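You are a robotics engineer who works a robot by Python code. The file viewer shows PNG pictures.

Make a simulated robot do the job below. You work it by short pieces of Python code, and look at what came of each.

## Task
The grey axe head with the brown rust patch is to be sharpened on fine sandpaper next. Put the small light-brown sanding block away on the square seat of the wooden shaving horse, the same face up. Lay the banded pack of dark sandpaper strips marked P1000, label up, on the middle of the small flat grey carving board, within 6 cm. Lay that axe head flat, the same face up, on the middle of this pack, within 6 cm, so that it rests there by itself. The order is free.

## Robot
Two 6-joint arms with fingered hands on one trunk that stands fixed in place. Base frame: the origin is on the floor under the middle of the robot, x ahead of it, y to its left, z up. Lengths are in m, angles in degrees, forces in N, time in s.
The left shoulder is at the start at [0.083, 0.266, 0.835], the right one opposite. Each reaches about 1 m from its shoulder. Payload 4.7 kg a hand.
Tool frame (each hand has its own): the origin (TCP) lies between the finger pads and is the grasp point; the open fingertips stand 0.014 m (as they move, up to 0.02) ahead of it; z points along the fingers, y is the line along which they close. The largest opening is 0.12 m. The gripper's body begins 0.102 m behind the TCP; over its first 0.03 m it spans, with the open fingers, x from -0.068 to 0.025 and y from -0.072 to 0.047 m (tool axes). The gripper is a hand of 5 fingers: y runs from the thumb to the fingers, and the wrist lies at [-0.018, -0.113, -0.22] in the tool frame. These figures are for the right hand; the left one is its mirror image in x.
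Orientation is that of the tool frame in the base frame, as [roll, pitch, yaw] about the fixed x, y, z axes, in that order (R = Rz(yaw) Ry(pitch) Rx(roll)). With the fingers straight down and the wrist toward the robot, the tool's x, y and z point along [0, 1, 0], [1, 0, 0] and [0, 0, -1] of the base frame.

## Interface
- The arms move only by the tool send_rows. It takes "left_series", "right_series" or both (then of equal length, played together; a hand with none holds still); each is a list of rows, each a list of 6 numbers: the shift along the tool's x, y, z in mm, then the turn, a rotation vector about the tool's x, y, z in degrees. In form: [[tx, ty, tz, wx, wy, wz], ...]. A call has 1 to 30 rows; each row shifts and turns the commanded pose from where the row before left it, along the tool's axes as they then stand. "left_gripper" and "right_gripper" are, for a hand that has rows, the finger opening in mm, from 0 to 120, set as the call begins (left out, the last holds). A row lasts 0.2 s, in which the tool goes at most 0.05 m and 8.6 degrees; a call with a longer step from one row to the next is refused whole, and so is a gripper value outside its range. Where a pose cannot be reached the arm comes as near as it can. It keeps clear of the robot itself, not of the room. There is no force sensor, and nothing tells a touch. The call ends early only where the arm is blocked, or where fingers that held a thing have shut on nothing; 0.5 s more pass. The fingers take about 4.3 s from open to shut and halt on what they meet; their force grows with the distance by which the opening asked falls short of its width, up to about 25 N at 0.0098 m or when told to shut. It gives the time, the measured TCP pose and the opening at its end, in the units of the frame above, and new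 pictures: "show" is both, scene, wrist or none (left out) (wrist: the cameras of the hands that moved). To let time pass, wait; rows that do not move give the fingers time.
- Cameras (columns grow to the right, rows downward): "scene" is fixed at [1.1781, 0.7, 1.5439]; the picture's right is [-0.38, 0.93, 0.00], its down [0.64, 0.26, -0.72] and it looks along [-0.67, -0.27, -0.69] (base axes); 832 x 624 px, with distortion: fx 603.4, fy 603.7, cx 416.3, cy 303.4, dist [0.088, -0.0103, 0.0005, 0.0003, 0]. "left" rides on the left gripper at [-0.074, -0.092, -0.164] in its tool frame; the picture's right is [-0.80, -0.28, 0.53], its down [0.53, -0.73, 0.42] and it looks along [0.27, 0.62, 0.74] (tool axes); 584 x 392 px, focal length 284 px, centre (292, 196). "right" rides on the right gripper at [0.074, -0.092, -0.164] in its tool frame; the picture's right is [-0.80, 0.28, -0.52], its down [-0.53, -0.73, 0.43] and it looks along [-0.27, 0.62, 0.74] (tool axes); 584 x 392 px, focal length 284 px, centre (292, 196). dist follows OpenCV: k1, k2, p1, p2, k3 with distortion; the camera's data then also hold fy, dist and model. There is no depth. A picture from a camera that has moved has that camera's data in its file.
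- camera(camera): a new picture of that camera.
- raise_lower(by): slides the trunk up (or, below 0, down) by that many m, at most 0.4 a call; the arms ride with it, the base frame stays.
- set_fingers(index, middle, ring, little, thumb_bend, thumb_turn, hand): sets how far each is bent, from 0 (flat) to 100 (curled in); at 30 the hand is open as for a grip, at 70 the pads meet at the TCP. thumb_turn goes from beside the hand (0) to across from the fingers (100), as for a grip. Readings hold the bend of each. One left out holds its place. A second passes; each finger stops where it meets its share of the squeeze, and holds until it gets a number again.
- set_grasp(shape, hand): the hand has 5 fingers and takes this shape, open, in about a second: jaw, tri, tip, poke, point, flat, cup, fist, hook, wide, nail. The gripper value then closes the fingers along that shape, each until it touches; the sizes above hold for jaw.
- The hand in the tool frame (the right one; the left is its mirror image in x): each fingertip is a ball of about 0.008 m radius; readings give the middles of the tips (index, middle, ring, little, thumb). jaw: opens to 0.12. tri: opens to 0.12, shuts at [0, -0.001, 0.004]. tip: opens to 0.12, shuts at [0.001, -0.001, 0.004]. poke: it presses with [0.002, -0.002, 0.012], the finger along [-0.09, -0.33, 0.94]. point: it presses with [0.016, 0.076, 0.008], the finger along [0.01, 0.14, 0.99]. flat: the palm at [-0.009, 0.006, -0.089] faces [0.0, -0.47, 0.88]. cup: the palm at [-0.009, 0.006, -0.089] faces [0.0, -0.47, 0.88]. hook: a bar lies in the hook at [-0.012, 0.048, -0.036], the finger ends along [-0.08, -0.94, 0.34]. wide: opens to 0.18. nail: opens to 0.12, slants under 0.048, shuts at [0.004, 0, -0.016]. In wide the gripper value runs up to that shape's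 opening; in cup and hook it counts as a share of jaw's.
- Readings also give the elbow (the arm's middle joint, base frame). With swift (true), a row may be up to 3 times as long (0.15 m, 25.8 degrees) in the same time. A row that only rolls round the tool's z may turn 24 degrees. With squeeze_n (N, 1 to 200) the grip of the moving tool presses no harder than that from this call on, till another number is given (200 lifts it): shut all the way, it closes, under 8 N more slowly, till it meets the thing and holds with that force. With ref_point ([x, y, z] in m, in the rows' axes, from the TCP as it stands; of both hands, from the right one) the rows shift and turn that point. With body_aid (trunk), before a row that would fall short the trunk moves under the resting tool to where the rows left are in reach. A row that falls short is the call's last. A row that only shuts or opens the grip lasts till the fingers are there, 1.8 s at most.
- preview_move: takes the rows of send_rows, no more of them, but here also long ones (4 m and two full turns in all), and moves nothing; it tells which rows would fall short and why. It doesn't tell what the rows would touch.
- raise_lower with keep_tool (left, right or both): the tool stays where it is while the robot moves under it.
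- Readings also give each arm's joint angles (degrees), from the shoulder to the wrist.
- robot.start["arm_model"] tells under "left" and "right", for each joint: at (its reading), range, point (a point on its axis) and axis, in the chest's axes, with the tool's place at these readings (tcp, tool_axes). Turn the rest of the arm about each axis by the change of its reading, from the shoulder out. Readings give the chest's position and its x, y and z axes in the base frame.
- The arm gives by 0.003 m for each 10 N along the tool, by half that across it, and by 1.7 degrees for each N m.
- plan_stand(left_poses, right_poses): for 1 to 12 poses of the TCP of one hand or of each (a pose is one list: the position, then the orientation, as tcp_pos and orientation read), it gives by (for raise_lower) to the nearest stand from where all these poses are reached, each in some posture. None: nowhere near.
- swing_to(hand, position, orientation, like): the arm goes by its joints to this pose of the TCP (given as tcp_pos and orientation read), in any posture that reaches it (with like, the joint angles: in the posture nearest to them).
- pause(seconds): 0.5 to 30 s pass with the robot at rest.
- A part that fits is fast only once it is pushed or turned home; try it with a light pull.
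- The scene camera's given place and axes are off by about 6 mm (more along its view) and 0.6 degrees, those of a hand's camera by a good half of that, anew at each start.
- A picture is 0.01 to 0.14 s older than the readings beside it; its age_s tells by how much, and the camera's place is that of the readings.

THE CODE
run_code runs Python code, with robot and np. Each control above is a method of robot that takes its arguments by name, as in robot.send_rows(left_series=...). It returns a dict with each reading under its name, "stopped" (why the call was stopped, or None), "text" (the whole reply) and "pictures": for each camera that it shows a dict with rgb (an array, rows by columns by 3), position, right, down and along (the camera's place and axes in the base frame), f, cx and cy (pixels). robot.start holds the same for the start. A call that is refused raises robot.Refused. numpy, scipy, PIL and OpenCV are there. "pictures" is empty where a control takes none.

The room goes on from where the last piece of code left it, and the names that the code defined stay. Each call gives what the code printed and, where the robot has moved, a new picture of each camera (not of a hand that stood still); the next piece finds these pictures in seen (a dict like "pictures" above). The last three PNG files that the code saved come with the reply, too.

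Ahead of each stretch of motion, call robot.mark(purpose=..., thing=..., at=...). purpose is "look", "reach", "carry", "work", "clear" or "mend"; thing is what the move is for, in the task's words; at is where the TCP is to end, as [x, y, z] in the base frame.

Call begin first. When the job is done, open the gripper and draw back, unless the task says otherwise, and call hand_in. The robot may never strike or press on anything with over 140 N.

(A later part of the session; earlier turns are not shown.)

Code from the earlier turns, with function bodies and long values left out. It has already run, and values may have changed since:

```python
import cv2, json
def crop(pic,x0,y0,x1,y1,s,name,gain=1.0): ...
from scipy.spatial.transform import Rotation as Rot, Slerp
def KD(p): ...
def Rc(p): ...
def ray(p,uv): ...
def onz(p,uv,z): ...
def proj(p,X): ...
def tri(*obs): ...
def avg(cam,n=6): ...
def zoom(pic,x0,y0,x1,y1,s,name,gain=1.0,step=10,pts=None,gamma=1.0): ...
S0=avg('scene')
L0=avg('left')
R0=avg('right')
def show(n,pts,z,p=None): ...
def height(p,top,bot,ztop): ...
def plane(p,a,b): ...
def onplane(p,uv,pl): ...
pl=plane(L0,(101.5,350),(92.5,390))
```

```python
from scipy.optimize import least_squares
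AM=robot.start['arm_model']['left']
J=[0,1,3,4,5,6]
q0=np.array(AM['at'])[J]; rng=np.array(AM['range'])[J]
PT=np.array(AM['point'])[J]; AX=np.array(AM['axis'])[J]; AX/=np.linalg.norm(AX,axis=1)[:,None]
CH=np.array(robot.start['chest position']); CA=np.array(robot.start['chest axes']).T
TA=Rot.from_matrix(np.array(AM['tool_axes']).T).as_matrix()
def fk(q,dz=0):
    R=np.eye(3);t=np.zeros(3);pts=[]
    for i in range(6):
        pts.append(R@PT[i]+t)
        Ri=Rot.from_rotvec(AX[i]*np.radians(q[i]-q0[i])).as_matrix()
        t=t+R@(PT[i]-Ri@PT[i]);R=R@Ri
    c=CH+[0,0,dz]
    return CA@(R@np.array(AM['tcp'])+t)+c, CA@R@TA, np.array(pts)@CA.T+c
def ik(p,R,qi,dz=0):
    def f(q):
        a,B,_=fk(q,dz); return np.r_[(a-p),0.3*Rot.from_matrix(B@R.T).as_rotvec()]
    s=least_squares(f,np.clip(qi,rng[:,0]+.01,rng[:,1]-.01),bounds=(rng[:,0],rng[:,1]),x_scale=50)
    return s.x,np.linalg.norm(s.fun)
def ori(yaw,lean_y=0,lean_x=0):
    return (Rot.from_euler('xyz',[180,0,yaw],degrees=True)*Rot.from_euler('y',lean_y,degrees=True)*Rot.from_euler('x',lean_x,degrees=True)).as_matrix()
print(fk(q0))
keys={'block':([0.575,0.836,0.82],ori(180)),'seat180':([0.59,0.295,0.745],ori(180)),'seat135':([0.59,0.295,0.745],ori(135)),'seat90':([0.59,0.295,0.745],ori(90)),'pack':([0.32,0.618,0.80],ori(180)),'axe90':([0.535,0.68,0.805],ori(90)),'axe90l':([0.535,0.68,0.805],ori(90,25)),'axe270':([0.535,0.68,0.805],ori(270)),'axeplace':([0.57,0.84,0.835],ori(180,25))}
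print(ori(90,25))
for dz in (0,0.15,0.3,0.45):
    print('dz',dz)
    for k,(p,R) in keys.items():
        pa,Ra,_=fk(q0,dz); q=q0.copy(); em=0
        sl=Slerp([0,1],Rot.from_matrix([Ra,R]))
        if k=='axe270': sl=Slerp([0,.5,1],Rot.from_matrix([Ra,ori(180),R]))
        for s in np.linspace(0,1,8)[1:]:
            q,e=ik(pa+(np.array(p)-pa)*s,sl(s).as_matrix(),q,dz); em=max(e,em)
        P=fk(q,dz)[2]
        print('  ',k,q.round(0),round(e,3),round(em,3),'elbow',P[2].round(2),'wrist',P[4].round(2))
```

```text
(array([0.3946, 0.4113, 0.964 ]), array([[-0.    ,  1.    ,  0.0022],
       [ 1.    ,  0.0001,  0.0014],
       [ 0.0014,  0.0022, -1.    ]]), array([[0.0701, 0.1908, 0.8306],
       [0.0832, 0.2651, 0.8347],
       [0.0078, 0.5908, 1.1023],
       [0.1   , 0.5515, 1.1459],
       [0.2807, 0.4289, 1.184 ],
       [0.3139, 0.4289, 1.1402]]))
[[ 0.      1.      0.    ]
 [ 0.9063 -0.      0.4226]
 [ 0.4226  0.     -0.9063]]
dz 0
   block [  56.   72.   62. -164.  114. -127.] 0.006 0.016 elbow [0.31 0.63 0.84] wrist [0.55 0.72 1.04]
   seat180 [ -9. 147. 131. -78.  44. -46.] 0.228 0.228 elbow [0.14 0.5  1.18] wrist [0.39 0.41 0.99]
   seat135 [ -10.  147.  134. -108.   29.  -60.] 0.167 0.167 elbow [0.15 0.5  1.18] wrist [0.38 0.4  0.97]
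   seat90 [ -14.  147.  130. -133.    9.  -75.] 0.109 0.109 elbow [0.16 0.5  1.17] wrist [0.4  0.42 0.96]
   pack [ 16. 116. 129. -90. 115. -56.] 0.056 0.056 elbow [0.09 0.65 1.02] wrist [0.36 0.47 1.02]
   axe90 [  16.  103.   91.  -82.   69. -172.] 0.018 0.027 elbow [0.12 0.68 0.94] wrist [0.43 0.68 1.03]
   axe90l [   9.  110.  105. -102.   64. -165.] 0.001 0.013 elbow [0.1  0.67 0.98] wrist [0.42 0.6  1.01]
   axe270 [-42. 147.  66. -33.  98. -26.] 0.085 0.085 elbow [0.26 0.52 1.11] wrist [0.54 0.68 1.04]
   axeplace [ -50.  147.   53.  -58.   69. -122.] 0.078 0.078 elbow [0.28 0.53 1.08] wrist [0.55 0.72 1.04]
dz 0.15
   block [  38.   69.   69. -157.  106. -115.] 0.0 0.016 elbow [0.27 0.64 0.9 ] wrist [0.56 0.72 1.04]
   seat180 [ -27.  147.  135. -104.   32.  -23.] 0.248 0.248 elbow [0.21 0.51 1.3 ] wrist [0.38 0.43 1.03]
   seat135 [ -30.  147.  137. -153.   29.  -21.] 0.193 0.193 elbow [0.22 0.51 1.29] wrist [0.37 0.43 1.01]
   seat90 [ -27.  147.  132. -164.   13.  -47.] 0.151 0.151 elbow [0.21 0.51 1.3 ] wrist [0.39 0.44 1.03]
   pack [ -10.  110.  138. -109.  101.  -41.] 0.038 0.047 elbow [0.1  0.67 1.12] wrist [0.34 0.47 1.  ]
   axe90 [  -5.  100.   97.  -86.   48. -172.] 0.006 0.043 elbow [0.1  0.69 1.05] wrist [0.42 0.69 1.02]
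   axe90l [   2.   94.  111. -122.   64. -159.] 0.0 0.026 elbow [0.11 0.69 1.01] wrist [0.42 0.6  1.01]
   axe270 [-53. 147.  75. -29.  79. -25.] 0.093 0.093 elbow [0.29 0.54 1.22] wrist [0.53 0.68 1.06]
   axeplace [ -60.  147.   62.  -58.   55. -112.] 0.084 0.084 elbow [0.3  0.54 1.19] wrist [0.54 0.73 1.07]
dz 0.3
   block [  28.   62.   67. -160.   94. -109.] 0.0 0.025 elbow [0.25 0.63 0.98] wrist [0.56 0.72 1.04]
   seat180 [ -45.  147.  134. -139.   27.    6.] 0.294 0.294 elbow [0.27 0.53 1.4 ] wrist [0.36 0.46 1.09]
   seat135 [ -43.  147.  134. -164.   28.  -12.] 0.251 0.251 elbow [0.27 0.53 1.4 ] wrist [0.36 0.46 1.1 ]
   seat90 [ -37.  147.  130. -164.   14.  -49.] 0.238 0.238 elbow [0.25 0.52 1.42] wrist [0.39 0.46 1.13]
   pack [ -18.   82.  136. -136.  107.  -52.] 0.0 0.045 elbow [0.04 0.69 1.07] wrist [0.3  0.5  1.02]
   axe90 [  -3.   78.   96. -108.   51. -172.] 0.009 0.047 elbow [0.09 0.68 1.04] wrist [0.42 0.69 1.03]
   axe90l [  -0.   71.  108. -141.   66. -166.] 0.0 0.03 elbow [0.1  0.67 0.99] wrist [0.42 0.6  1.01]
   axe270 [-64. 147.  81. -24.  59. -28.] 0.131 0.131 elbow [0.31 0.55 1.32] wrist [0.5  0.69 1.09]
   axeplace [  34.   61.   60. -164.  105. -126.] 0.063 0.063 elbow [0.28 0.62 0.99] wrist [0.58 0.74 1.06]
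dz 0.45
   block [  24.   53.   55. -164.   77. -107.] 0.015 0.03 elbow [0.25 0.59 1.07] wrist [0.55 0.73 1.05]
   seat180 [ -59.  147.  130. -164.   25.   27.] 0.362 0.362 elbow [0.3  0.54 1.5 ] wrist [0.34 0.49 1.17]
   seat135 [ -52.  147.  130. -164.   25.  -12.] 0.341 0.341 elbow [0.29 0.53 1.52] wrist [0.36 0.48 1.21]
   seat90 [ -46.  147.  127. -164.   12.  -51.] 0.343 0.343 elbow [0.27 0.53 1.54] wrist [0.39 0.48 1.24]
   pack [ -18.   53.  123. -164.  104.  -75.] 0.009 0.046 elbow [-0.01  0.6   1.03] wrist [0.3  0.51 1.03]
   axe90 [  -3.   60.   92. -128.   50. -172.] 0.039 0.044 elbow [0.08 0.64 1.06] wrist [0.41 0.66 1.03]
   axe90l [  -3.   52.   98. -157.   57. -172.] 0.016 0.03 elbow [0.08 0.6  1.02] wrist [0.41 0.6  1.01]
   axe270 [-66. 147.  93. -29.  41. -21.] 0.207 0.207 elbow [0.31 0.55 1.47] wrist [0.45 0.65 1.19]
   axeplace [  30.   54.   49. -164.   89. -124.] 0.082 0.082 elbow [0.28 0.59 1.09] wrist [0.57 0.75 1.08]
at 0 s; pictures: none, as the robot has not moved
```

```python
def skew(a): return np.array([[0,-a[2],a[1]],[a[2],0,-a[0]],[-a[1],a[0],0]])
KK=[skew(a) for a in AX]; KK2=[k@k for k in KK]
TCP0=np.array(AM['tcp'])
def fkb(Q,dz=0):
    N=len(Q);R=np.tile(np.eye(3),(N,1,1));t=np.zeros((N,3));pts=[];axs=[]
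    th=np.radians(Q-q0)
    for i in range(6):
        pts.append(R@PT[i]+t);axs.append(R@AX[i])
        Ri=np.eye(3)+np.sin(th[:,i])[:,None,None]*KK[i]+(1-np.cos(th[:,i]))[:,None,None]*KK2[i]
        t=t+np.einsum('nij,nj->ni',R,PT[i]-Ri@PT[i]);R=R@Ri
    c=CH+np.outer(np.broadcast_to(dz,(N,)),[0,0,1])
    return (R@TCP0+t)@CA.T+c, CA@R@TA, np.stack(pts,1)@CA.T+c[:,None], np.stack(axs,1)@CA.T
def ikb(p,R,Q,dz=0,it=40):
    Q=Q.copy()
    for k in range(it):
        a,B,P,A=fkb(Q,dz)
        e=np.c_[p-a,0.3*Rot.from_matrix(R@B.transpose(0,2,1)).as_rotvec()]
        if np.abs(e).max()<1e-5: break
        Jm=np.concatenate([np.cross(A,a[:,None]-P),0.3*A],2).transpose(0,2,1)
        H=Jm.transpose(0,2,1)@Jm+np.eye(6)*(1e-5+0.05*(e**2).sum(1))[:,None,None]
        d=np.linalg.solve(H,(Jm.transpose(0,2,1)@e[...,None]))[...,0]
        d*=np.minimum(1,0.6/(np.abs(d).max(1,keepdims=True)+1e-12))
        Q+=np.degrees(d)
    return Q,np.linalg.norm(e,axis=1)
RS=np.random.RandomState(0); SEED=RS.uniform(rng[:,0],rng[:,1],(60,6))
def margin(q): return np.minimum(q-rng[:,0],rng[:,1]-q).min(-1)
def allik(p,R,dz=0,m=0):
    Q,e=ikb(np.array(p),R,SEED,dz)
    mid=rng.mean(1); Q=(Q-mid+180)%360-180+mid
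    out=[]
    for q in Q[e<1e-3]:
        if margin(q)>m and not any(np.abs(q-o).max()<2 for o in out): out.append(q)
    return out
for dz in (-0.15,0,0.15,0.3,0.45,0.6):
    print('dz',dz)
    for k,(p,R) in keys.items():
        for q in allik(p,R,dz,-5):
            P=fk(q,dz)[2]
            print('  ',k,q.round(0),'m',margin(q).round(0),'elbow',P[2].round(2),'wrist',P[4].round(2))
```

```text
dz -0.15
   block [  89.   67.   35.  -13. -109.   35.] m 6.0 elbow [0.37 0.56 0.82] wrist [0.56 0.72 1.04]
   block [  89.   67.   35.  167.  109. -145.] m -3.0 elbow [0.37 0.56 0.82] wrist [0.56 0.72 1.04]
   axe90 [ -7. 132.  70. 144. -62. -19.] m 15.0 elbow [0.12 0.58 0.96] wrist [0.42 0.7  1.03]
   axe90 [  58.   88.   75.   80. -107.   -1.] m 8.0 elbow [0.23 0.66 0.76] wrist [0.42 0.7  1.03]
   axe90 [ -7. 132.  70. -36.  62. 161.] m 11.0 elbow [0.12 0.58 0.96] wrist [0.42 0.7  1.03]
   axe90l [  2. 133.  89. 109. -55.  -2.] m 14.0 elbow [0.1  0.58 0.97] wrist [0.42 0.6  1.01]
   axe90l [  56.   87.   92. -117.  109.  175.] m -3.0 elbow [0.23 0.66 0.75] wrist [0.42 0.6  1.01]
   axe90l [  56.   87.   92.   63. -109.   -5.] m 6.0 elbow [0.23 0.66 0.75] wrist [0.42 0.6  1.01]
dz 0
   block [  57.   71.   60.   13. -114.   51.] m 1.0 elbow [0.32 0.62 0.84] wrist [0.56 0.72 1.04]
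   block [ -53.  148.   50.  -49.   60. -113.] m -1.0 elbow [0.3  0.53 1.07] wrist [0.56 0.72 1.04]
   block [  57.   71.   60. -167.  114. -129.] m -3.0 elbow [0.32 0.62 0.84] wrist [0.56 0.72 1.04]
   block [-53. 148.  50. 131. -60.  67.] m -1.0 elbow [0.3  0.53 1.07] wrist [0.56 0.72 1.04]
   axeplace [  80.   60.   25.  -24. -106.   29.] m 9.0 elbow [0.41 0.54 0.92] wrist [0.65 0.73 1.04]
   axeplace [  80.   60.   25.  156.  106. -151.] m 8.0 elbow [0.41 0.54 0.92] wrist [0.65 0.73 1.04]
dz 0.15
   block [  38.   69.   69.   23. -106.   65.] m 9.0 elbow [0.27 0.64 0.9 ] wrist [0.56 0.72 1.04]
   block [  38.   69.   69. -157.  106. -115.] m 7.0 elbow [0.27 0.64 0.9 ] wrist [0.56 0.72 1.04]
   block [-65. 150.  60. 130. -44.  79.] m -3.0 elbow [0.33 0.53 1.18] wrist [0.56 0.72 1.04]
   block [ -65.  150.   60.  -50.   44. -101.] m -3.0 elbow [0.33 0.53 1.18] wrist [0.56 0.72 1.04]
   axe90 [ -5. 100.  95.  97. -47.   5.] m 47.0 elbow [0.1  0.69 1.05] wrist [0.42 0.7  1.03]
   axe90 [-29. 120.  94. -52.  24. 169.] m 3.0 elbow [0.13 0.64 1.17] wrist [0.42 0.7  1.03]
   axe90 [-29. 120.  94. 128. -24. -11.] m 27.0 elbow [0.13 0.64 1.17] wrist [0.42 0.7  1.03]
   axe90 [  -5.  100.   95.  -83.   47. -175.] m -3.0 elbow [0.1  0.69 1.05] wrist [0.42 0.7  1.03]
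   axe90l [-30. 126. 109.  56. -29.  51.] m 21.0 elbow [0.16 0.62 1.2 ] wrist [0.42 0.6  1.01]
   axe90l [   2.   94.  111. -122.   64. -159.] m 13.0 elbow [0.11 0.69 1.01] wrist [0.42 0.6  1.01]
   axe90l [  2.  94. 111.  58. -64.  21.] m 33.0 elbow [0.11 0.69 1.01] wrist [0.42 0.6  1.01]
   axe90l [ -30.  126.  109. -124.   29. -129.] m 21.0 elbow [0.16 0.62 1.2 ] wrist [0.42 0.6  1.01]
   axeplace [  57.   59.   42.   -9. -109.   38.] m 6.0 elbow [0.38 0.58 0.94] wrist [0.65 0.73 1.04]
dz 0.3
   block [ 28.  62.  67.  20. -94.  71.] m 21.0 elbow [0.25 0.63 0.98] wrist [0.56 0.72 1.04]
   block [  28.   62.   67. -160.   94. -109.] m 4.0 elbow [0.25 0.63 0.98] wrist [0.56 0.72 1.04]
   seat135 [  21.    1.  118.  -28. -111.   35.] m 4.0 elbow [0.26 0.26 0.74] wrist [0.5  0.23 0.97]
   seat135 [  21.    1.  118.  152.  111. -145.] m 4.0 elbow [0.26 0.26 0.74] wrist [0.5  0.23 0.97]
   seat90 [  18.   16.  121.   13. -100.   13.] m 15.0 elbow [0.24 0.38 0.75] wrist [0.48 0.31 0.97]
   seat90 [  18.   16.  121. -167.  100. -167.] m -3.0 elbow [0.24 0.38 0.75] wrist [0.48 0.31 0.97]
   pack [ -18.   82.  136.   44. -107.  128.] m 8.0 elbow [0.04 0.69 1.07] wrist [0.3  0.5  1.02]
   pack [ -18.   82.  136. -136.  107.  -52.] m 8.0 elbow [0.04 0.69 1.07] wrist [0.3  0.5  1.02]
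   pack [ -58.  137.  134. -134.   57.   -6.] m 8.0 elbow [0.25 0.59 1.33] wrist [0.3  0.5  1.02]
   pack [-58. 137. 134.  46. -57. 174.] m -2.0 elbow [0.25 0.59 1.33] wrist [0.3  0.5  1.02]
   axe90 [ -2.  78.  94.  75. -52.   4.] m 50.0 elbow [0.09 0.68 1.04] wrist [0.42 0.7  1.03]
   axe90 [  -2.   78.   94. -105.   52. -176.] m -4.0 elbow [0.09 0.68 1.04] wrist [0.42 0.7  1.03]
   axe90 [-69. 142.  89.  84.  22.  49.] m -3.0 elbow [0.29 0.58 1.3 ] wrist [0.42 0.7  1.03]
   axe90 [ -69.  142.   89.  -96.  -22. -131.] m -3.0 elbow [0.29 0.58 1.3 ] wrist [0.42 0.7  1.03]
   axe90l [ -0.  71. 108.  39. -66.  14.] m 36.0 elbow [0.1  0.67 0.99] wrist [0.42 0.6  1.01]
   axe90l [  -0.   71.  108. -141.   66. -166.] m 6.0 elbow [0.1  0.67 0.99] wrist [0.42 0.6  1.01]
   axe90l [-66. 148. 104. 167.  28. -41.] m -3.0 elbow [0.32 0.55 1.32] wrist [0.42 0.6  1.01]
   axe90l [-66. 148. 104. -13. -28. 139.] m -1.0 elbow [0.32 0.55 1.32] wrist [0.42 0.6  1.01]
   axeplace [ 47.  53.  39.  -5. -99.  48.] m 16.0 elbow [0.36 0.57 1.01] wrist [0.65 0.73 1.04]
dz 0.45
   block [ 25.  51.  53.  12. -78.  73.] m 37.0 elbow [0.26 0.59 1.06] wrist [0.56 0.72 1.04]
   block [  25.   51.   53. -168.   78. -107.] m -4.0 elbow [0.26 0.59 1.06] wrist [0.56 0.72 1.04]
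   seat180 [  22.   -4.   88.  -42. -108.   84.] m 7.0 elbow [0.25 0.22 0.89] wrist [0.57 0.18 0.97]
   seat180 [ 22.  -4.  88. 138. 108. -96.] m 7.0 elbow [0.25 0.22 0.89] wrist [0.57 0.18 0.97]
   seat135 [ 11.  -2. 102. -29. -87.  43.] m 21.0 elbow [0.18 0.24 0.87] wrist [0.5  0.23 0.97]
   seat135 [  11.   -2.  102.  151.   87. -137.] m 13.0 elbow [0.18 0.24 0.87] wrist [0.5  0.23 0.97]
   seat90 [  8.  10. 105.   7. -76.   5.] m 33.0 elbow [0.16 0.34 0.87] wrist [0.48 0.31 0.97]
   pack [ -18.   50.  123.   12. -106.  103.] m 9.0 elbow [-0.01  0.59  1.01] wrist [0.3  0.5  1.02]
   pack [ -18.   50.  123. -168.  106.  -77.] m -4.0 elbow [-0.01  0.59  1.01] wrist [0.3  0.5  1.02]
   axe90 [  0.  59.  83.  65. -49.  -8.] m 61.0 elbow [0.1  0.63 1.06] wrist [0.42 0.7  1.03]
   axe90 [   0.   59.   83. -115.   49.  172.] m 0.0 elbow [0.1  0.63 1.06] wrist [0.42 0.7  1.03]
   axe90l [ -1.  52.  96.  25. -57.   4.] m 48.0 elbow [0.09 0.6  1.02] wrist [0.42 0.6  1.01]
   axe90l [  -1.   52.   96. -155.   57. -176.] m -4.0 elbow [0.09 0.6  1.02] wrist [0.42 0.6  1.01]
   axe270 [  40.   42.   36.   20. -119.  154.] m -4.0 elbow [0.36 0.52 1.08] wrist [0.65 0.66 1.03]
   axe270 [  40.   42.   36. -160.  119.  -26.] m -4.0 elbow [0.36 0.52 1.08] wrist [0.65 0.66 1.03]
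dz 0.6
   seat180 [ 22.  -4.  61. -39. -88. 101.] m 19.0 elbow [0.26 0.23 1.05] wrist [0.57 0.18 0.97]
   seat180 [ 22.  -4.  61. 141.  88. -79.] m 19.0 elbow [0.26 0.23 1.05] wrist [0.57 0.18 0.97]
   seat135 [ 10.  -2.  78. -32. -64.  56.] m 21.0 elbow [0.17 0.25 1.02] wrist [0.5  0.23 0.97]
   seat135 [  10.   -2.   78.  148.   64. -124.] m 16.0 elbow [0.17 0.25 1.02] wrist [0.5  0.23 0.97]
   seat90 [  7.   7.  81.   6. -50.   1.] m 30.0 elbow [0.15 0.31 1.01] wrist [0.48 0.31 0.97]
   pack [-16.  33. 102.  -5. -86.  95.] m 29.0 elbow [-0.02  0.5   1.08] wrist [0.3  0.5  1.02]
   axe90 [  6.  45.  60.  66. -40. -31.] m 58.0 elbow [0.14 0.57 1.14] wrist [0.42 0.7  1.03]
   axe90 [   6.   45.   60. -114.   40.  149.] m 23.0 elbow [0.14 0.57 1.14] wrist [0.42 0.7  1.03]
   axe90l [  1.  38.  74.  18. -39.  -6.] m 61.0 elbow [0.11 0.53 1.1 ] wrist [0.42 0.6  1.01]
   axe90l [   1.   38.   74. -162.   40.  174.] m -2.0 elbow [0.11 0.53 1.1 ] wrist [0.42 0.6  1.01]
at 0 s; pictures: none, as the robot has not moved
```

```python
keys={'pre':([0.40,0.52,1.08],ori(180)),'pre2':([0.36,0.52,1.10],ori(180)),'pre3':([0.45,0.55,1.02],ori(180)),'via':([0.62,0.70,0.90],ori(180)),'block':([0.578,0.836,0.828],ori(180)),'seat180':([0.59,0.31,0.76],ori(180)),'seat150':([0.59,0.30,0.76],ori(150)),'seatup':([0.59,0.30,0.84],ori(150)),'mid':([0.61,0.55,0.88],ori(170)),'pack':([0.325,0.618,0.807],ori(180)),'packup':([0.33,0.60,0.86],ori(180)),'packmid':([0.45,0.60,0.86],ori(180)),'axe90l':([0.535,0.68,0.808],ori(90,12)),'axeup':([0.55,0.64,0.87],ori(90,12)),'axeplace':([0.57,0.856,0.84],ori(180,12)),'axevia':([0.61,0.80,0.87],ori(180,12))}
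for dz in (0.4,0.45,0.5):
    print('dz',dz)
    for k,(p,R) in keys.items():
        sol=[q for q in allik(p,R,dz,-15) if q[4]<0]
        if not sol: print('  ',k,'none')
        for q in sol:
            P=fk(q,dz)[2]
            print('  ',k,q.round(0),'m',margin(q).round(0),'elbow',P[2].round(2),'wrist',P[4].round(2))
for z in (0.90,0.93,0.96): show('spoon heads',[(596,225),(607,227),(608,238)],z)
```

```text
dz 0.4
   pre [-24. 152. 136.  89. -58. 149.] m -5.0 elbow [0.21 0.48 1.57] wrist [0.38 0.41 1.3 ]
   pre2 [-13. 140. 142.  88. -73. 148.] m 2.0 elbow [0.15 0.54 1.55] wrist [0.34 0.41 1.32]
   pre3 [-40. 159. 125.  85. -46. 152.] m -12.0 elbow [0.3  0.45 1.54] wrist [0.43 0.44 1.24]
   via [  30.   49.   80.    9. -108.   77.] m 7.0 elbow [0.29 0.57 1.02] wrist [0.6  0.59 1.12]
   block [ 26.  55.  59.  15. -85.  72.] m 30.0 elbow [0.26 0.6  1.03] wrist [0.56 0.72 1.05]
   seat180 [  24.   -2.   96.  -43. -117.   77.] m -2.0 elbow [0.27 0.24 0.85] wrist [0.57 0.2  0.98]
   seat150 [  17.   -3.  106.  -36. -102.   51.] m 13.0 elbow [0.23 0.24 0.83] wrist [0.52 0.21 0.98]
   seatup [  23.   -1.  113.  -37. -114.   45.] m 1.0 elbow [0.27 0.24 0.85] wrist [0.52 0.21 1.06]
   mid [  27.   36.  100.   -2. -119.   73.] m -4.0 elbow [0.29 0.5  0.94] wrist [0.57 0.44 1.1 ]
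   pack [ -16.   59.  128.   22. -110.  110.] m 5.0 elbow [0.01 0.63 1.02] wrist [0.31 0.5  1.03]
   packup [ -13.   66.  134.   31. -117.  116.] m -2.0 elbow [0.03 0.65 1.05] wrist [0.31 0.49 1.08]
   packup [ -70.  153.  131.   39.  -48. -166.] m -6.0 elbow [0.35 0.52 1.4 ] wrist [0.31 0.49 1.08]
   packmid [   6.   51.  119.   17. -124.   96.] m -9.0 elbow [0.14 0.6  0.97] wrist [0.43 0.49 1.08]
   axe90l [ -2.  63.  95.  48. -55.   5.] m 49.0 elbow [0.09 0.65 1.04] wrist [0.42 0.65 1.03]
   axeup [  2.  66. 104.  48. -64.  13.] m 40.0 elbow [0.11 0.66 1.06] wrist [0.44 0.61 1.09]
   axeup [-72. 153.  99. -41. -25. 178.] m -6.0 elbow [0.35 0.53 1.39] wrist [0.44 0.61 1.09]
   axeplace [ 36.  53.  44.   6. -87.  61.] m 28.0 elbow [0.31 0.58 1.06] wrist [0.6  0.74 1.06]
   axevia [ 39.  50.  50.   2. -95.  62.] m 20.0 elbow [0.34 0.56 1.06] wrist [0.64 0.69 1.09]
dz 0.45
   pre [-35. 157. 136.  80. -51. 160.] m -10.0 elbow [0.27 0.46 1.6 ] wrist [0.38 0.41 1.3 ]
   pre2 [-26. 146. 143.  79. -62. 158.] m 1.0 elbow [0.21 0.52 1.6 ] wrist [0.34 0.41 1.32]
   pre3 none
   via [  28.   46.   77.    6. -103.   78.] m 12.0 elbow [0.28 0.56 1.04] wrist [0.6  0.59 1.12]
   block [ 26.  52.  53.  12. -79.  73.] m 36.0 elbow [0.26 0.59 1.07] wrist [0.56 0.72 1.05]
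   seat180 [  22.   -3.   90.  -41. -110.   82.] m 5.0 elbow [0.26 0.23 0.89] wrist [0.57 0.2  0.98]
   seat150 [ 15.  -4. 100. -36. -95.  55.] m 19.0 elbow [0.21 0.23 0.88] wrist [0.52 0.21 0.98]
   seatup [  19.   -3.  109.  -37. -107.   49.] m 8.0 elbow [0.24 0.24 0.89] wrist [0.52 0.21 1.06]
   mid [  24.   33.   97.   -5. -113.   73.] m 2.0 elbow [0.27 0.48 0.97] wrist [0.57 0.44 1.1 ]
   pack [ -17.   51.  123.   13. -107.  103.] m 8.0 elbow [-0.01  0.6   1.02] wrist [0.31 0.5  1.03]
   packup [ -14.   56.  130.   20. -115.  108.] m 0.0 elbow [0.01 0.62 1.04] wrist [0.31 0.49 1.08]
   packup [ -80.  162.  126.   32.  -45. -151.] m -15.0 elbow [0.4  0.49 1.4 ] wrist [0.31 0.49 1.08]
   packmid [   4.   45.  115.   10. -118.   93.] m -3.0 elbow [0.13 0.57 0.98] wrist [0.43 0.49 1.08]
   axe90l [ -1.  57.  91.  45. -52.   0.] m 53.0 elbow [0.1  0.63 1.05] wrist [0.42 0.65 1.03]
   axeup [  1.  60. 100.  43. -61.   9.] m 44.0 elbow [0.11 0.64 1.07] wrist [0.44 0.61 1.09]
   axeplace [ 37.  50.  36.   4. -79.  62.] m 34.0 elbow [0.32 0.57 1.1 ] wrist [0.6  0.74 1.06]
   axevia [ 39.  47.  44.   1. -89.  64.] m 26.0 elbow [0.34 0.55 1.09] wrist [0.64 0.69 1.09]
dz 0.5
   pre none
   pre2 [-39. 153. 142.  69. -54. 172.] m -6.0 elbow [0.28 0.48 1.63] wrist [0.34 0.41 1.32]
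   pre3 none
   via [ 27.  43.  72.   4. -97.  79.] m 18.0 elbow [0.28 0.54 1.07] wrist [0.6  0.59 1.12]
   block [ 27.  48.  45.   9. -71.  73.] m 43.0 elbow [0.28 0.57 1.1 ] wrist [0.56 0.72 1.05]
   seat180 [  21.   -3.   83.  -40. -104.   87.] m 11.0 elbow [0.25 0.23 0.94] wrist [0.57 0.2  0.98]
   seat150 [ 13.  -4.  94. -36. -88.  60.] m 19.0 elbow [0.2  0.23 0.92] wrist [0.52 0.21 0.98]
   seatup [ 16.  -3. 104. -36. -99.  53.] m 16.0 elbow [0.22 0.23 0.93] wrist [0.52 0.21 1.06]
   mid [  22.   30.   92.   -7. -106.   74.] m 9.0 elbow [0.26 0.47 1.  ] wrist [0.57 0.44 1.1 ]
   pack [ -17.   44.  117.    6. -101.   99.] m 14.0 elbow [-0.02  0.56  1.03] wrist [0.31 0.5  1.03]
   packup [ -15.   48.  125.   11. -110.  101.] m 5.0 elbow [-0.    0.58  1.05] wrist [0.31 0.49 1.08]
   packmid [   2.   40.  110.    4. -112.   91.] m 3.0 elbow [0.12 0.54 1.01] wrist [0.43 0.49 1.08]
   axe90l [ -0.  52.  85.  43. -49.  -4.] m 59.0 elbow [0.1  0.6  1.07] wrist [0.42 0.65 1.03]
   axeup [  1.  55.  96.  40. -58.   5.] m 48.0 elbow [0.11 0.61 1.08] wrist [0.44 0.61 1.09]
   axeplace [ 43.  47.  18.  -1. -67.  63.] m 16.0 elbow [0.36 0.54 1.16] wrist [0.6  0.74 1.06]
   axeplace [ 51.  47.   1.  -5. -57.  63.] m -1.0 elbow [0.39 0.53 1.2 ] wrist [0.6  0.74 1.06]
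   axevia [ 40.  45.  35.  -2. -81.  66.] m 33.0 elbow [0.35 0.53 1.14] wrist [0.64 0.69 1.09]
spoon heads 0.9
   (596, 225) [0.2546 0.6673 0.9   ]
   (607, 227) [0.2535 0.686  0.9   ]
   (608, 238) [0.2844 0.6929 0.9   ]
spoon heads 0.93
   (596, 225) [0.2976 0.6688 0.93  ]
   (607, 227) [0.2966 0.6867 0.93  ]
   (608, 238) [0.3261 0.6932 0.93  ]
spoon heads 0.96
   (596, 225) [0.3407 0.6704 0.96  ]
   (607, 227) [0.3397 0.6873 0.96  ]
   (608, 238) [0.3677 0.6935 0.96  ]
at 0 s; pictures: none, as the robot has not moved
```

```python
DZ=0.49
Rt0=Rot.from_euler('xyz',robot.start['left_orientation'],degrees=True).as_matrix(); pt0=np.array(robot.start['left_tcp_pos'])
CAMR=Rt0.T@Rc(L0); CAMP=Rt0.T@(L0['position']-pt0)
def vcam(p,R):
    M=R@CAMR
    return dict(position=np.array(p)+R@CAMP,right=M[:,0],down=M[:,1],along=M[:,2],f=284.,cx=292.,cy=196.)
handpoly=np.array([(0,176),(90,144),(175,114),(205,116),(218,132),(255,147),(288,180),(268,200),(250,210),(275,275),(287,300),(347,355),(343,382),(322,383),(285,370),(265,341),(235,337),(146,280),(105,342),(65,392),(0,392)],np.float32)
def vis(c,X):
    u=proj(c,X)[0]; d=-cv2.pointPolygonTest(handpoly,(float(u[0]),float(u[1])),True)
    return int(min(d,u[0],584-u[0],u[1],392-u[1]))
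T={'spoonh':[0.29,0.675,0.93],'spoontip':[0.498,0.728,0.905],'axe':[0.535,0.68,0.81],'block':[0.567,0.836,0.83],'pack':[0.313,0.618,0.8],'stick':[0.265,0.67,0.8]}
for p,R,n in [([x,y,z],ori(yaw,0,lx),(yaw,lx)) for x,y,z in [(0.36,0.52,1.02),(0.40,0.52,1.02),(0.43,0.52,0.98)] for yaw in (180,190) for lx in (-15,-30)]:
    sol=[q for q in allik(p,R,DZ,-10) if q[4]<0 and q[1]<110]
    c=vcam(p,R)
    print(p,n,{k:vis(c,v) for k,v in T.items()})
    for q in sol:
        Q=q0+np.linspace(0,1,21)[:,None]*(q-q0); a,B,P,_=fkb(Q,DZ)
        ln=a[0]+np.linspace(0,1,21)[:,None]*(a[-1]-a[0])
        print('    ',q.round(0),margin(q).round(0),'dev',np.linalg.norm(a-ln,axis=1).max().round(2),'box',a.min(0).round(2),a.max(0).round(2))
```

```text
[0.36, 0.52, 1.02] (180, -15) {'spoonh': 17, 'spoontip': 123, 'axe': 117, 'block': 113, 'pack': 45, 'stick': 32}
[0.36, 0.52, 1.02] (180, -30) {'spoonh': 24, 'spoontip': 139, 'axe': 82, 'block': 126, 'pack': 25, 'stick': 14}
     [   4.   15.  142.  -66. -121.   41.] -6.0 dev 0.37 box [0.36 0.27 1.02] [0.52 0.6  1.57]
[0.36, 0.52, 1.02] (190, -15) {'spoonh': 22, 'spoontip': 125, 'axe': 82, 'block': 103, 'pack': 58, 'stick': 49}
[0.36, 0.52, 1.02] (190, -30) {'spoonh': 45, 'spoontip': 122, 'axe': 42, 'block': 80, 'pack': 39, 'stick': 34}
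[0.4, 0.52, 1.02] (180, -15) {'spoonh': -7, 'spoontip': 93, 'axe': 144, 'block': 127, 'pack': 21, 'stick': 9}
[0.4, 0.52, 1.02] (180, -30) {'spoonh': -1, 'spoontip': 113, 'axe': 112, 'block': 147, 'pack': -1, 'stick': -7}
     [   8.   16.  136.  -65. -121.   43.] -6.0 dev 0.37 box [0.39 0.27 1.02] [0.53 0.61 1.59]
[0.4, 0.52, 1.02] (190, -15) {'spoonh': 12, 'spoontip': 123, 'axe': 115, 'block': 116, 'pack': 36, 'stick': 27}
[0.4, 0.52, 1.02] (190, -30) {'spoonh': 20, 'spoontip': 141, 'axe': 80, 'block': 108, 'pack': 16, 'stick': 15}
[0.43, 0.52, 0.98] (180, -15) {'spoonh': -40, 'spoontip': 68, 'axe': 122, 'block': 110, 'pack': 0, 'stick': -15}
[0.43, 0.52, 0.98] (180, -30) {'spoonh': -30, 'spoontip': 79, 'axe': 146, 'block': 123, 'pack': -18, 'stick': -21}
     [   7.   13.  128.  -63. -115.   51.] -0.0 dev 0.38 box [0.39 0.29 0.98] [0.57 0.62 1.58]
[0.43, 0.52, 0.98] (190, -15) {'spoonh': -17, 'spoontip': 96, 'axe': 147, 'block': 108, 'pack': 17, 'stick': 3}
[0.43, 0.52, 0.98] (190, -30) {'spoonh': -6, 'spoontip': 106, 'axe': 118, 'block': 137, 'pack': 1, 'stick': 2}
     [  11.   14.  122.  -68. -122.   54.] -7.0 dev 0.4 box [0.39 0.3  0.98] [0.57 0.64 1.6 ]
at 0 s; pictures: none, as the robot has not moved
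```

```python
import itertools
res=[]
C=list(itertools.product((0.36,0.40,0.44,0.48),(0.50,0.54,0.58),(0.90,0.95,1.0,1.05),(135,150,165,180,195),(-30,-15,0),(-30,-15,0,15)))
Pp=np.array([c[:3] for c in C]);RR=np.array([ori(*c[3:]) for c in C])
Q,e=ikb(Pp,RR,np.tile([0,45,110,5,-100,70.],(len(C),1)),DZ)
ok=(e<1e-3)&(margin(Q)>5)&(Q[:,4]<0)
for i in np.where(ok)[0]:
    c=vcam(Pp[i],RR[i]); v={k:vis(c,x) for k,x in T.items()}
    if min(v['spoonh'],v['axe'],v['block'],v['spoontip'])>12:
        QQ=q0+np.linspace(0,1,21)[:,None]*(Q[i]-q0); a,B,P,_=fkb(QQ,DZ)
        d=a[-1]-a[0]; s=np.clip((a-a[0])@d/(d@d),0,1); dev=np.linalg.norm(a-a[0]-s[:,None]*d,axis=1).max()
        ang=np.degrees(Rot.from_matrix(RR[i].T@ori(180)).magnitude())
        res.append((round(ang),C[i],Q[i].round(0),round(dev,2),v))
res.sort(key=lambda r:r[0]-100*r[1][0])
print(len(res))
for r in res[:30]: print(r)
```

```text
35
(30, (0.48, 0.5, 0.9, 180, -30, 0), array([  -4.,   28.,  129.,  -13., -101.,  102.]), np.float64(0.25), {'spoonh': 29, 'spoontip': 57, 'axe': 20, 'block': 69, 'pack': -35, 'stick': -75})
(33, (0.48, 0.54, 0.9, 195, -30, 0), array([  -0.,   29.,  124.,  -16., -109.,  112.]), np.float64(0.27), {'spoonh': 24, 'spoontip': 70, 'axe': 50, 'block': 98, 'pack': -39, 'stick': -72})
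(33, (0.48, 0.54, 0.95, 165, 0, -30), array([   4.,   18.,  124.,  -48., -102.,   56.]), np.float64(0.24), {'spoonh': 21, 'spoontip': 24, 'axe': 91, 'block': 52, 'pack': -8, 'stick': 7})
(33, (0.48, 0.54, 1.0, 165, 0, -30), array([   8.,   22.,  129.,  -46., -110.,   50.]), np.float64(0.23), {'spoonh': 25, 'spoontip': 55, 'axe': 86, 'block': 73, 'pack': -28, 'stick': -11})
(33, (0.48, 0.58, 0.95, 165, 0, -30), array([   3.,   26.,  122.,  -40., -103.,   61.]), np.float64(0.26), {'spoonh': 32, 'spoontip': 35, 'axe': 90, 'block': 62, 'pack': -45, 'stick': -23})
(30, (0.44, 0.5, 0.9, 180, -30, 0), array([ -10.,   29.,  134.,  -12., -101.,  104.]), np.float64(0.24), {'spoonh': 22, 'spoontip': 75, 'axe': 45, 'block': 81, 'pack': -45, 'stick': -68})
(30, (0.44, 0.58, 1.05, 150, 0, 0), array([   1.,   76.,  132.,   43., -105.,   93.]), np.float64(0.25), {'spoonh': 14, 'spoontip': 21, 'axe': 84, 'block': 24, 'pack': -15, 'stick': 4})
(35, (0.48, 0.5, 0.9, 195, -30, 15), array([  -3.,   35.,  129.,    4., -105.,  120.]), np.float64(0.26), {'spoonh': 32, 'spoontip': 39, 'axe': 51, 'block': 37, 'pack': -66, 'stick': -22})
(35, (0.48, 0.54, 0.9, 195, -30, 15), array([ -5.,  43., 126.,  10., -99., 125.]), np.float64(0.26), {'spoonh': 19, 'spoontip': 65, 'axe': 37, 'block': 55, 'pack': -50, 'stick': -48})
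(35, (0.48, 0.54, 1.0, 165, -15, -30), array([   3.,   23.,  133.,  -42., -105.,   67.]), np.float64(0.22), {'spoonh': 16, 'spoontip': 38, 'axe': 53, 'block': 61, 'pack': -19, 'stick': 3})
(35, (0.48, 0.58, 1.0, 165, -15, -30), array([   1.,   32.,  131.,  -33., -106.,   75.]), np.float64(0.23), {'spoonh': 23, 'spoontip': 40, 'axe': 48, 'block': 74, 'pack': -58, 'stick': -28})
(33, (0.44, 0.5, 0.9, 180, -30, 15), array([-13.,  45., 133.,  14., -90., 117.]), np.float64(0.24), {'spoonh': 17, 'spoontip': 36, 'axe': 51, 'block': 31, 'pack': -51, 'stick': -56})
(33, (0.44, 0.54, 0.9, 180, -30, 15), array([-16.,  53., 129.,  19., -83., 122.]), np.float64(0.24), {'spoonh': 15, 'spoontip': 60, 'axe': 44, 'block': 47, 'pack': -18, 'stick': -69})
(30, (0.4, 0.5, 0.9, 180, -30, 0), array([ -15.,   30.,  138.,  -12., -100.,  105.]), np.float64(0.23), {'spoonh': 15, 'spoontip': 71, 'axe': 72, 'block': 77, 'pack': -53, 'stick': -74})
(35, (0.44, 0.5, 0.9, 195, -30, 15), array([  -9.,   37.,  134.,    4., -104.,  123.]), np.float64(0.25), {'spoonh': 67, 'spoontip': 36, 'axe': 75, 'block': 35, 'pack': -74, 'stick': -30})
(35, (0.44, 0.54, 0.9, 195, -30, 15), array([-11.,  46., 130.,  11., -98., 128.]), np.float64(0.25), {'spoonh': 43, 'spoontip': 62, 'axe': 67, 'block': 53, 'pack': -55, 'stick': -56})
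(35, (0.44, 0.58, 1.0, 150, -15, -15), array([-13.,  63., 138.,   9., -94.,  99.]), np.float64(0.22), {'spoonh': 35, 'spoontip': 22, 'axe': 73, 'block': 16, 'pack': -32, 'stick': -25})
(35, (0.44, 0.58, 1.0, 165, -15, -30), array([  -4.,   34.,  136.,  -32., -107.,   77.]), np.float64(0.22), {'spoonh': 20, 'spoontip': 70, 'axe': 76, 'block': 83, 'pack': -40, 'stick': -12})
(33, (0.4, 0.5, 0.9, 180, -30, 15), array([-20.,  48., 137.,  14., -88., 121.]), np.float64(0.23), {'spoonh': 48, 'spoontip': 28, 'axe': 76, 'block': 25, 'pack': -72, 'stick': -57})
(42, (0.48, 0.5, 1.0, 150, 0, -30), array([   3.,   18.,  137.,  -40., -100.,   44.]), np.float64(0.2), {'spoonh': 26, 'spoontip': 16, 'axe': 56, 'block': 47, 'pack': -47, 'stick': -43})
(35, (0.4, 0.5, 0.9, 195, -30, 15), array([ -15.,   39.,  138.,    5., -103.,  125.]), np.float64(0.24), {'spoonh': 61, 'spoontip': 34, 'axe': 100, 'block': 33, 'pack': -51, 'stick': -38})
(35, (0.4, 0.54, 0.9, 195, -30, 15), array([-17.,  48., 135.,  12., -96., 132.]), np.float64(0.24), {'spoonh': 30, 'spoontip': 58, 'axe': 97, 'block': 51, 'pack': -48, 'stick': -64})
(38, (0.4, 0.5, 0.9, 165, -30, 15), array([-24.,  57., 134.,  22., -71., 114.]), np.float64(0.22), {'spoonh': 15, 'spoontip': 32, 'axe': 49, 'block': 27, 'pack': -36, 'stick': -68})
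(42, (0.44, 0.54, 0.95, 150, 0, -30), array([ -8.,  24., 135., -35., -93.,  56.]), np.float64(0.21), {'spoonh': 35, 'spoontip': 21, 'axe': 92, 'block': 37, 'pack': -26, 'stick': -24})
(42, (0.44, 0.58, 0.95, 150, 0, -30), array([-10.,  34., 132., -28., -93.,  63.]), np.float64(0.22), {'spoonh': 34, 'spoontip': 32, 'axe': 99, 'block': 48, 'pack': -63, 'stick': -56})
(42, (0.44, 0.58, 1.0, 150, -15, -30), array([-13.,  45., 139., -19., -94.,  84.]), np.float64(0.21), {'spoonh': 28, 'spoontip': 39, 'axe': 58, 'block': 57, 'pack': -82, 'stick': -65})
(35, (0.36, 0.54, 0.9, 195, -30, 15), array([-24.,  51., 138.,  11., -93., 136.]), np.float64(0.23), {'spoonh': 21, 'spoontip': 55, 'axe': 127, 'block': 48, 'pack': -13, 'stick': -55})
(38, (0.36, 0.5, 0.9, 165, -30, 15), array([-32.,  60., 137.,  19., -67., 119.]), np.float64(0.21), {'spoonh': 27, 'spoontip': 18, 'axe': 74, 'block': 17, 'pack': -60, 'stick': -67})
(38, (0.36, 0.5, 0.9, 195, -30, -15), array([ -12.,    8.,  135.,  -51., -104.,   96.]), np.float64(0.23), {'spoonh': 25, 'spoontip': 111, 'axe': 131, 'block': 128, 'pack': 16, 'stick': -3})
(42, (0.4, 0.58, 0.95, 150, 0, -30), array([-15.,  35., 137., -28., -93.,  66.]), np.float64(0.21), {'spoonh': 15, 'spoontip': 36, 'axe': 124, 'block': 56, 'pack': -25, 'stick': -23})
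at 0 s; pictures: none, as the robot has not moved
```

```python
robot.mark(purpose="reach",thing="small light-brown sanding block",at=[0.578,0.836,0.828])
r=robot.raise_lower(by=0.4); print(r['stopped'])
if not r['stopped']:
    r=robot.raise_lower(by=0.09)
print(r['text'])
pp=np.array([0.48,0.52,1.0]);Rp=ori(155,0,-25)
c=vcam(pp,Rp); print({k:vis(c,x) for k,x in T.items()})
for q in allik(pp,Rp,DZ):
    print(q.round(0))
    if q[4]<0 and q[1]<100:
        qp=q
        QQ=q0+np.linspace(0,1,11)[:,None]*(q-q0); a,B,P,_=fkb(QQ,DZ); print(np.c_[a,P[:,2],P[:,4]].round(2))
```

```text
None
time: 7.2
left_tcp_pos: [0.3981, 0.4147, 1.4502]
left_orientation: [-179.9, 0.1, 90.0]
left_width: 0.1197
left_shape: jaw
left_bend: [30.0, 30.0, 30.0, 30.0, 30.0, 97.0]
left_fingertips: [[-0.0066, 0.0678, 0.0043], [0.0123, 0.0678, 0.0046], [0.033, 0.0692, 0.0004], [0.0511, 0.0669, -0.0215], [0.0002, -0.0694, 0.0023]]
left_joint angles: [36.1, 131.1, 0.0, 121.6, -57.8, 69.4, -143.6]
left_elbow: [0.0077, 0.594, 1.5908]
right_tcp_pos: [0.7074, 0.0686, 1.58]
right_orientation: [-179.9, 0.2, 90.0]
right_width: 0.1198
right_shape: jaw
right_bend: [30.0, 30.0, 30.0, 30.0, 30.0, 97.0]
right_fingertips: [[0.0069, 0.069, 0.0043], [-0.013, 0.0678, 0.0047], [-0.0327, 0.0695, 0.0008], [-0.0514, 0.0673, -0.022], [-0.0001, -0.0692, 0.0034]]
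right_joint angles: [120.6, 4.6, 0.0, 35.2, 12.8, -114.2, 28.6]
right_elbow: [0.4309, -0.0992, 1.5544]
trunk travel left (down, up): [-0.798, 0.142]
chest position: [0.0039, 0.0035, 1.3205]
chest axes: [[1.0, 0.0, -0.0037], [0.0, 1.0, -0.0028], [0.0037, 0.0028, 1.0]]
{'spoonh': 41, 'spoontip': 28, 'axe': 73, 'block': 42, 'pack': -27, 'stick': -19}
[   6.   25.  135.  -34. -111.   49.]
[[0.39 0.41 1.45 0.01 0.59 1.59 0.28 0.43 1.67]
 [0.45 0.33 1.45 0.06 0.63 1.54 0.32 0.46 1.62]
 [0.49 0.28 1.49 0.1  0.66 1.48 0.35 0.47 1.57]
 [0.52 0.28 1.54 0.14 0.68 1.41 0.38 0.48 1.51]
 [0.54 0.32 1.57 0.16 0.69 1.34 0.4  0.48 1.44]
 [0.56 0.4  1.56 0.18 0.68 1.26 0.41 0.48 1.38]
 [0.58 0.49 1.51 0.19 0.65 1.18 0.42 0.46 1.33]
 [0.59 0.56 1.4  0.19 0.62 1.11 0.41 0.44 1.27]
 [0.57 0.59 1.26 0.18 0.57 1.04 0.41 0.41 1.22]
 [0.54 0.58 1.12 0.17 0.51 0.98 0.4  0.38 1.18]
 [0.48 0.52 1.   0.15 0.45 0.94 0.38 0.35 1.15]]
[   6.   25.  135.  146.  111. -131.]
at 7 s; pictures: scene, right, left
```

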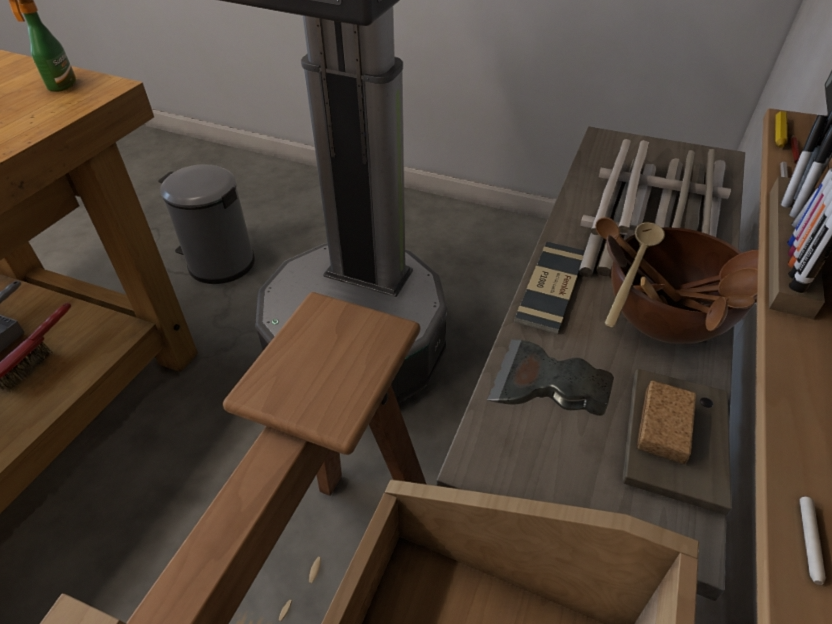

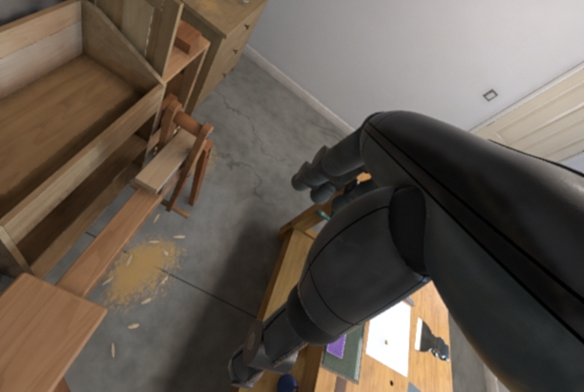

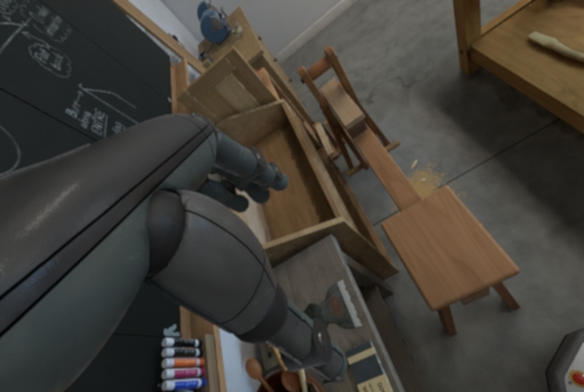

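```python
L1=avg('left');R1=avg('right');S1=avg('scene')
try:
    r=robot.swing_to(hand='left',position=pp.tolist(),orientation=Rot.from_matrix(Rp).as_euler('xyz',degrees=True).tolist(),like=np.insert(qp,2,0).tolist())
    print(r['text'])
    L2=avg('left'); zoom(L2,0,0,584,392,2,'a.png',1.6,step=40)
except robot.Refused as ex: print('refused',ex)
zoom(L1,230,220,410,392,6,'b.png',1.8)
```

```text
pic diff 7.213678536483086
pic diff 1.1323094306215638
pic diff 0.7984473876150558
refused it found no way there; nothing moved
at 7 s; pictures: scene, b.png
```

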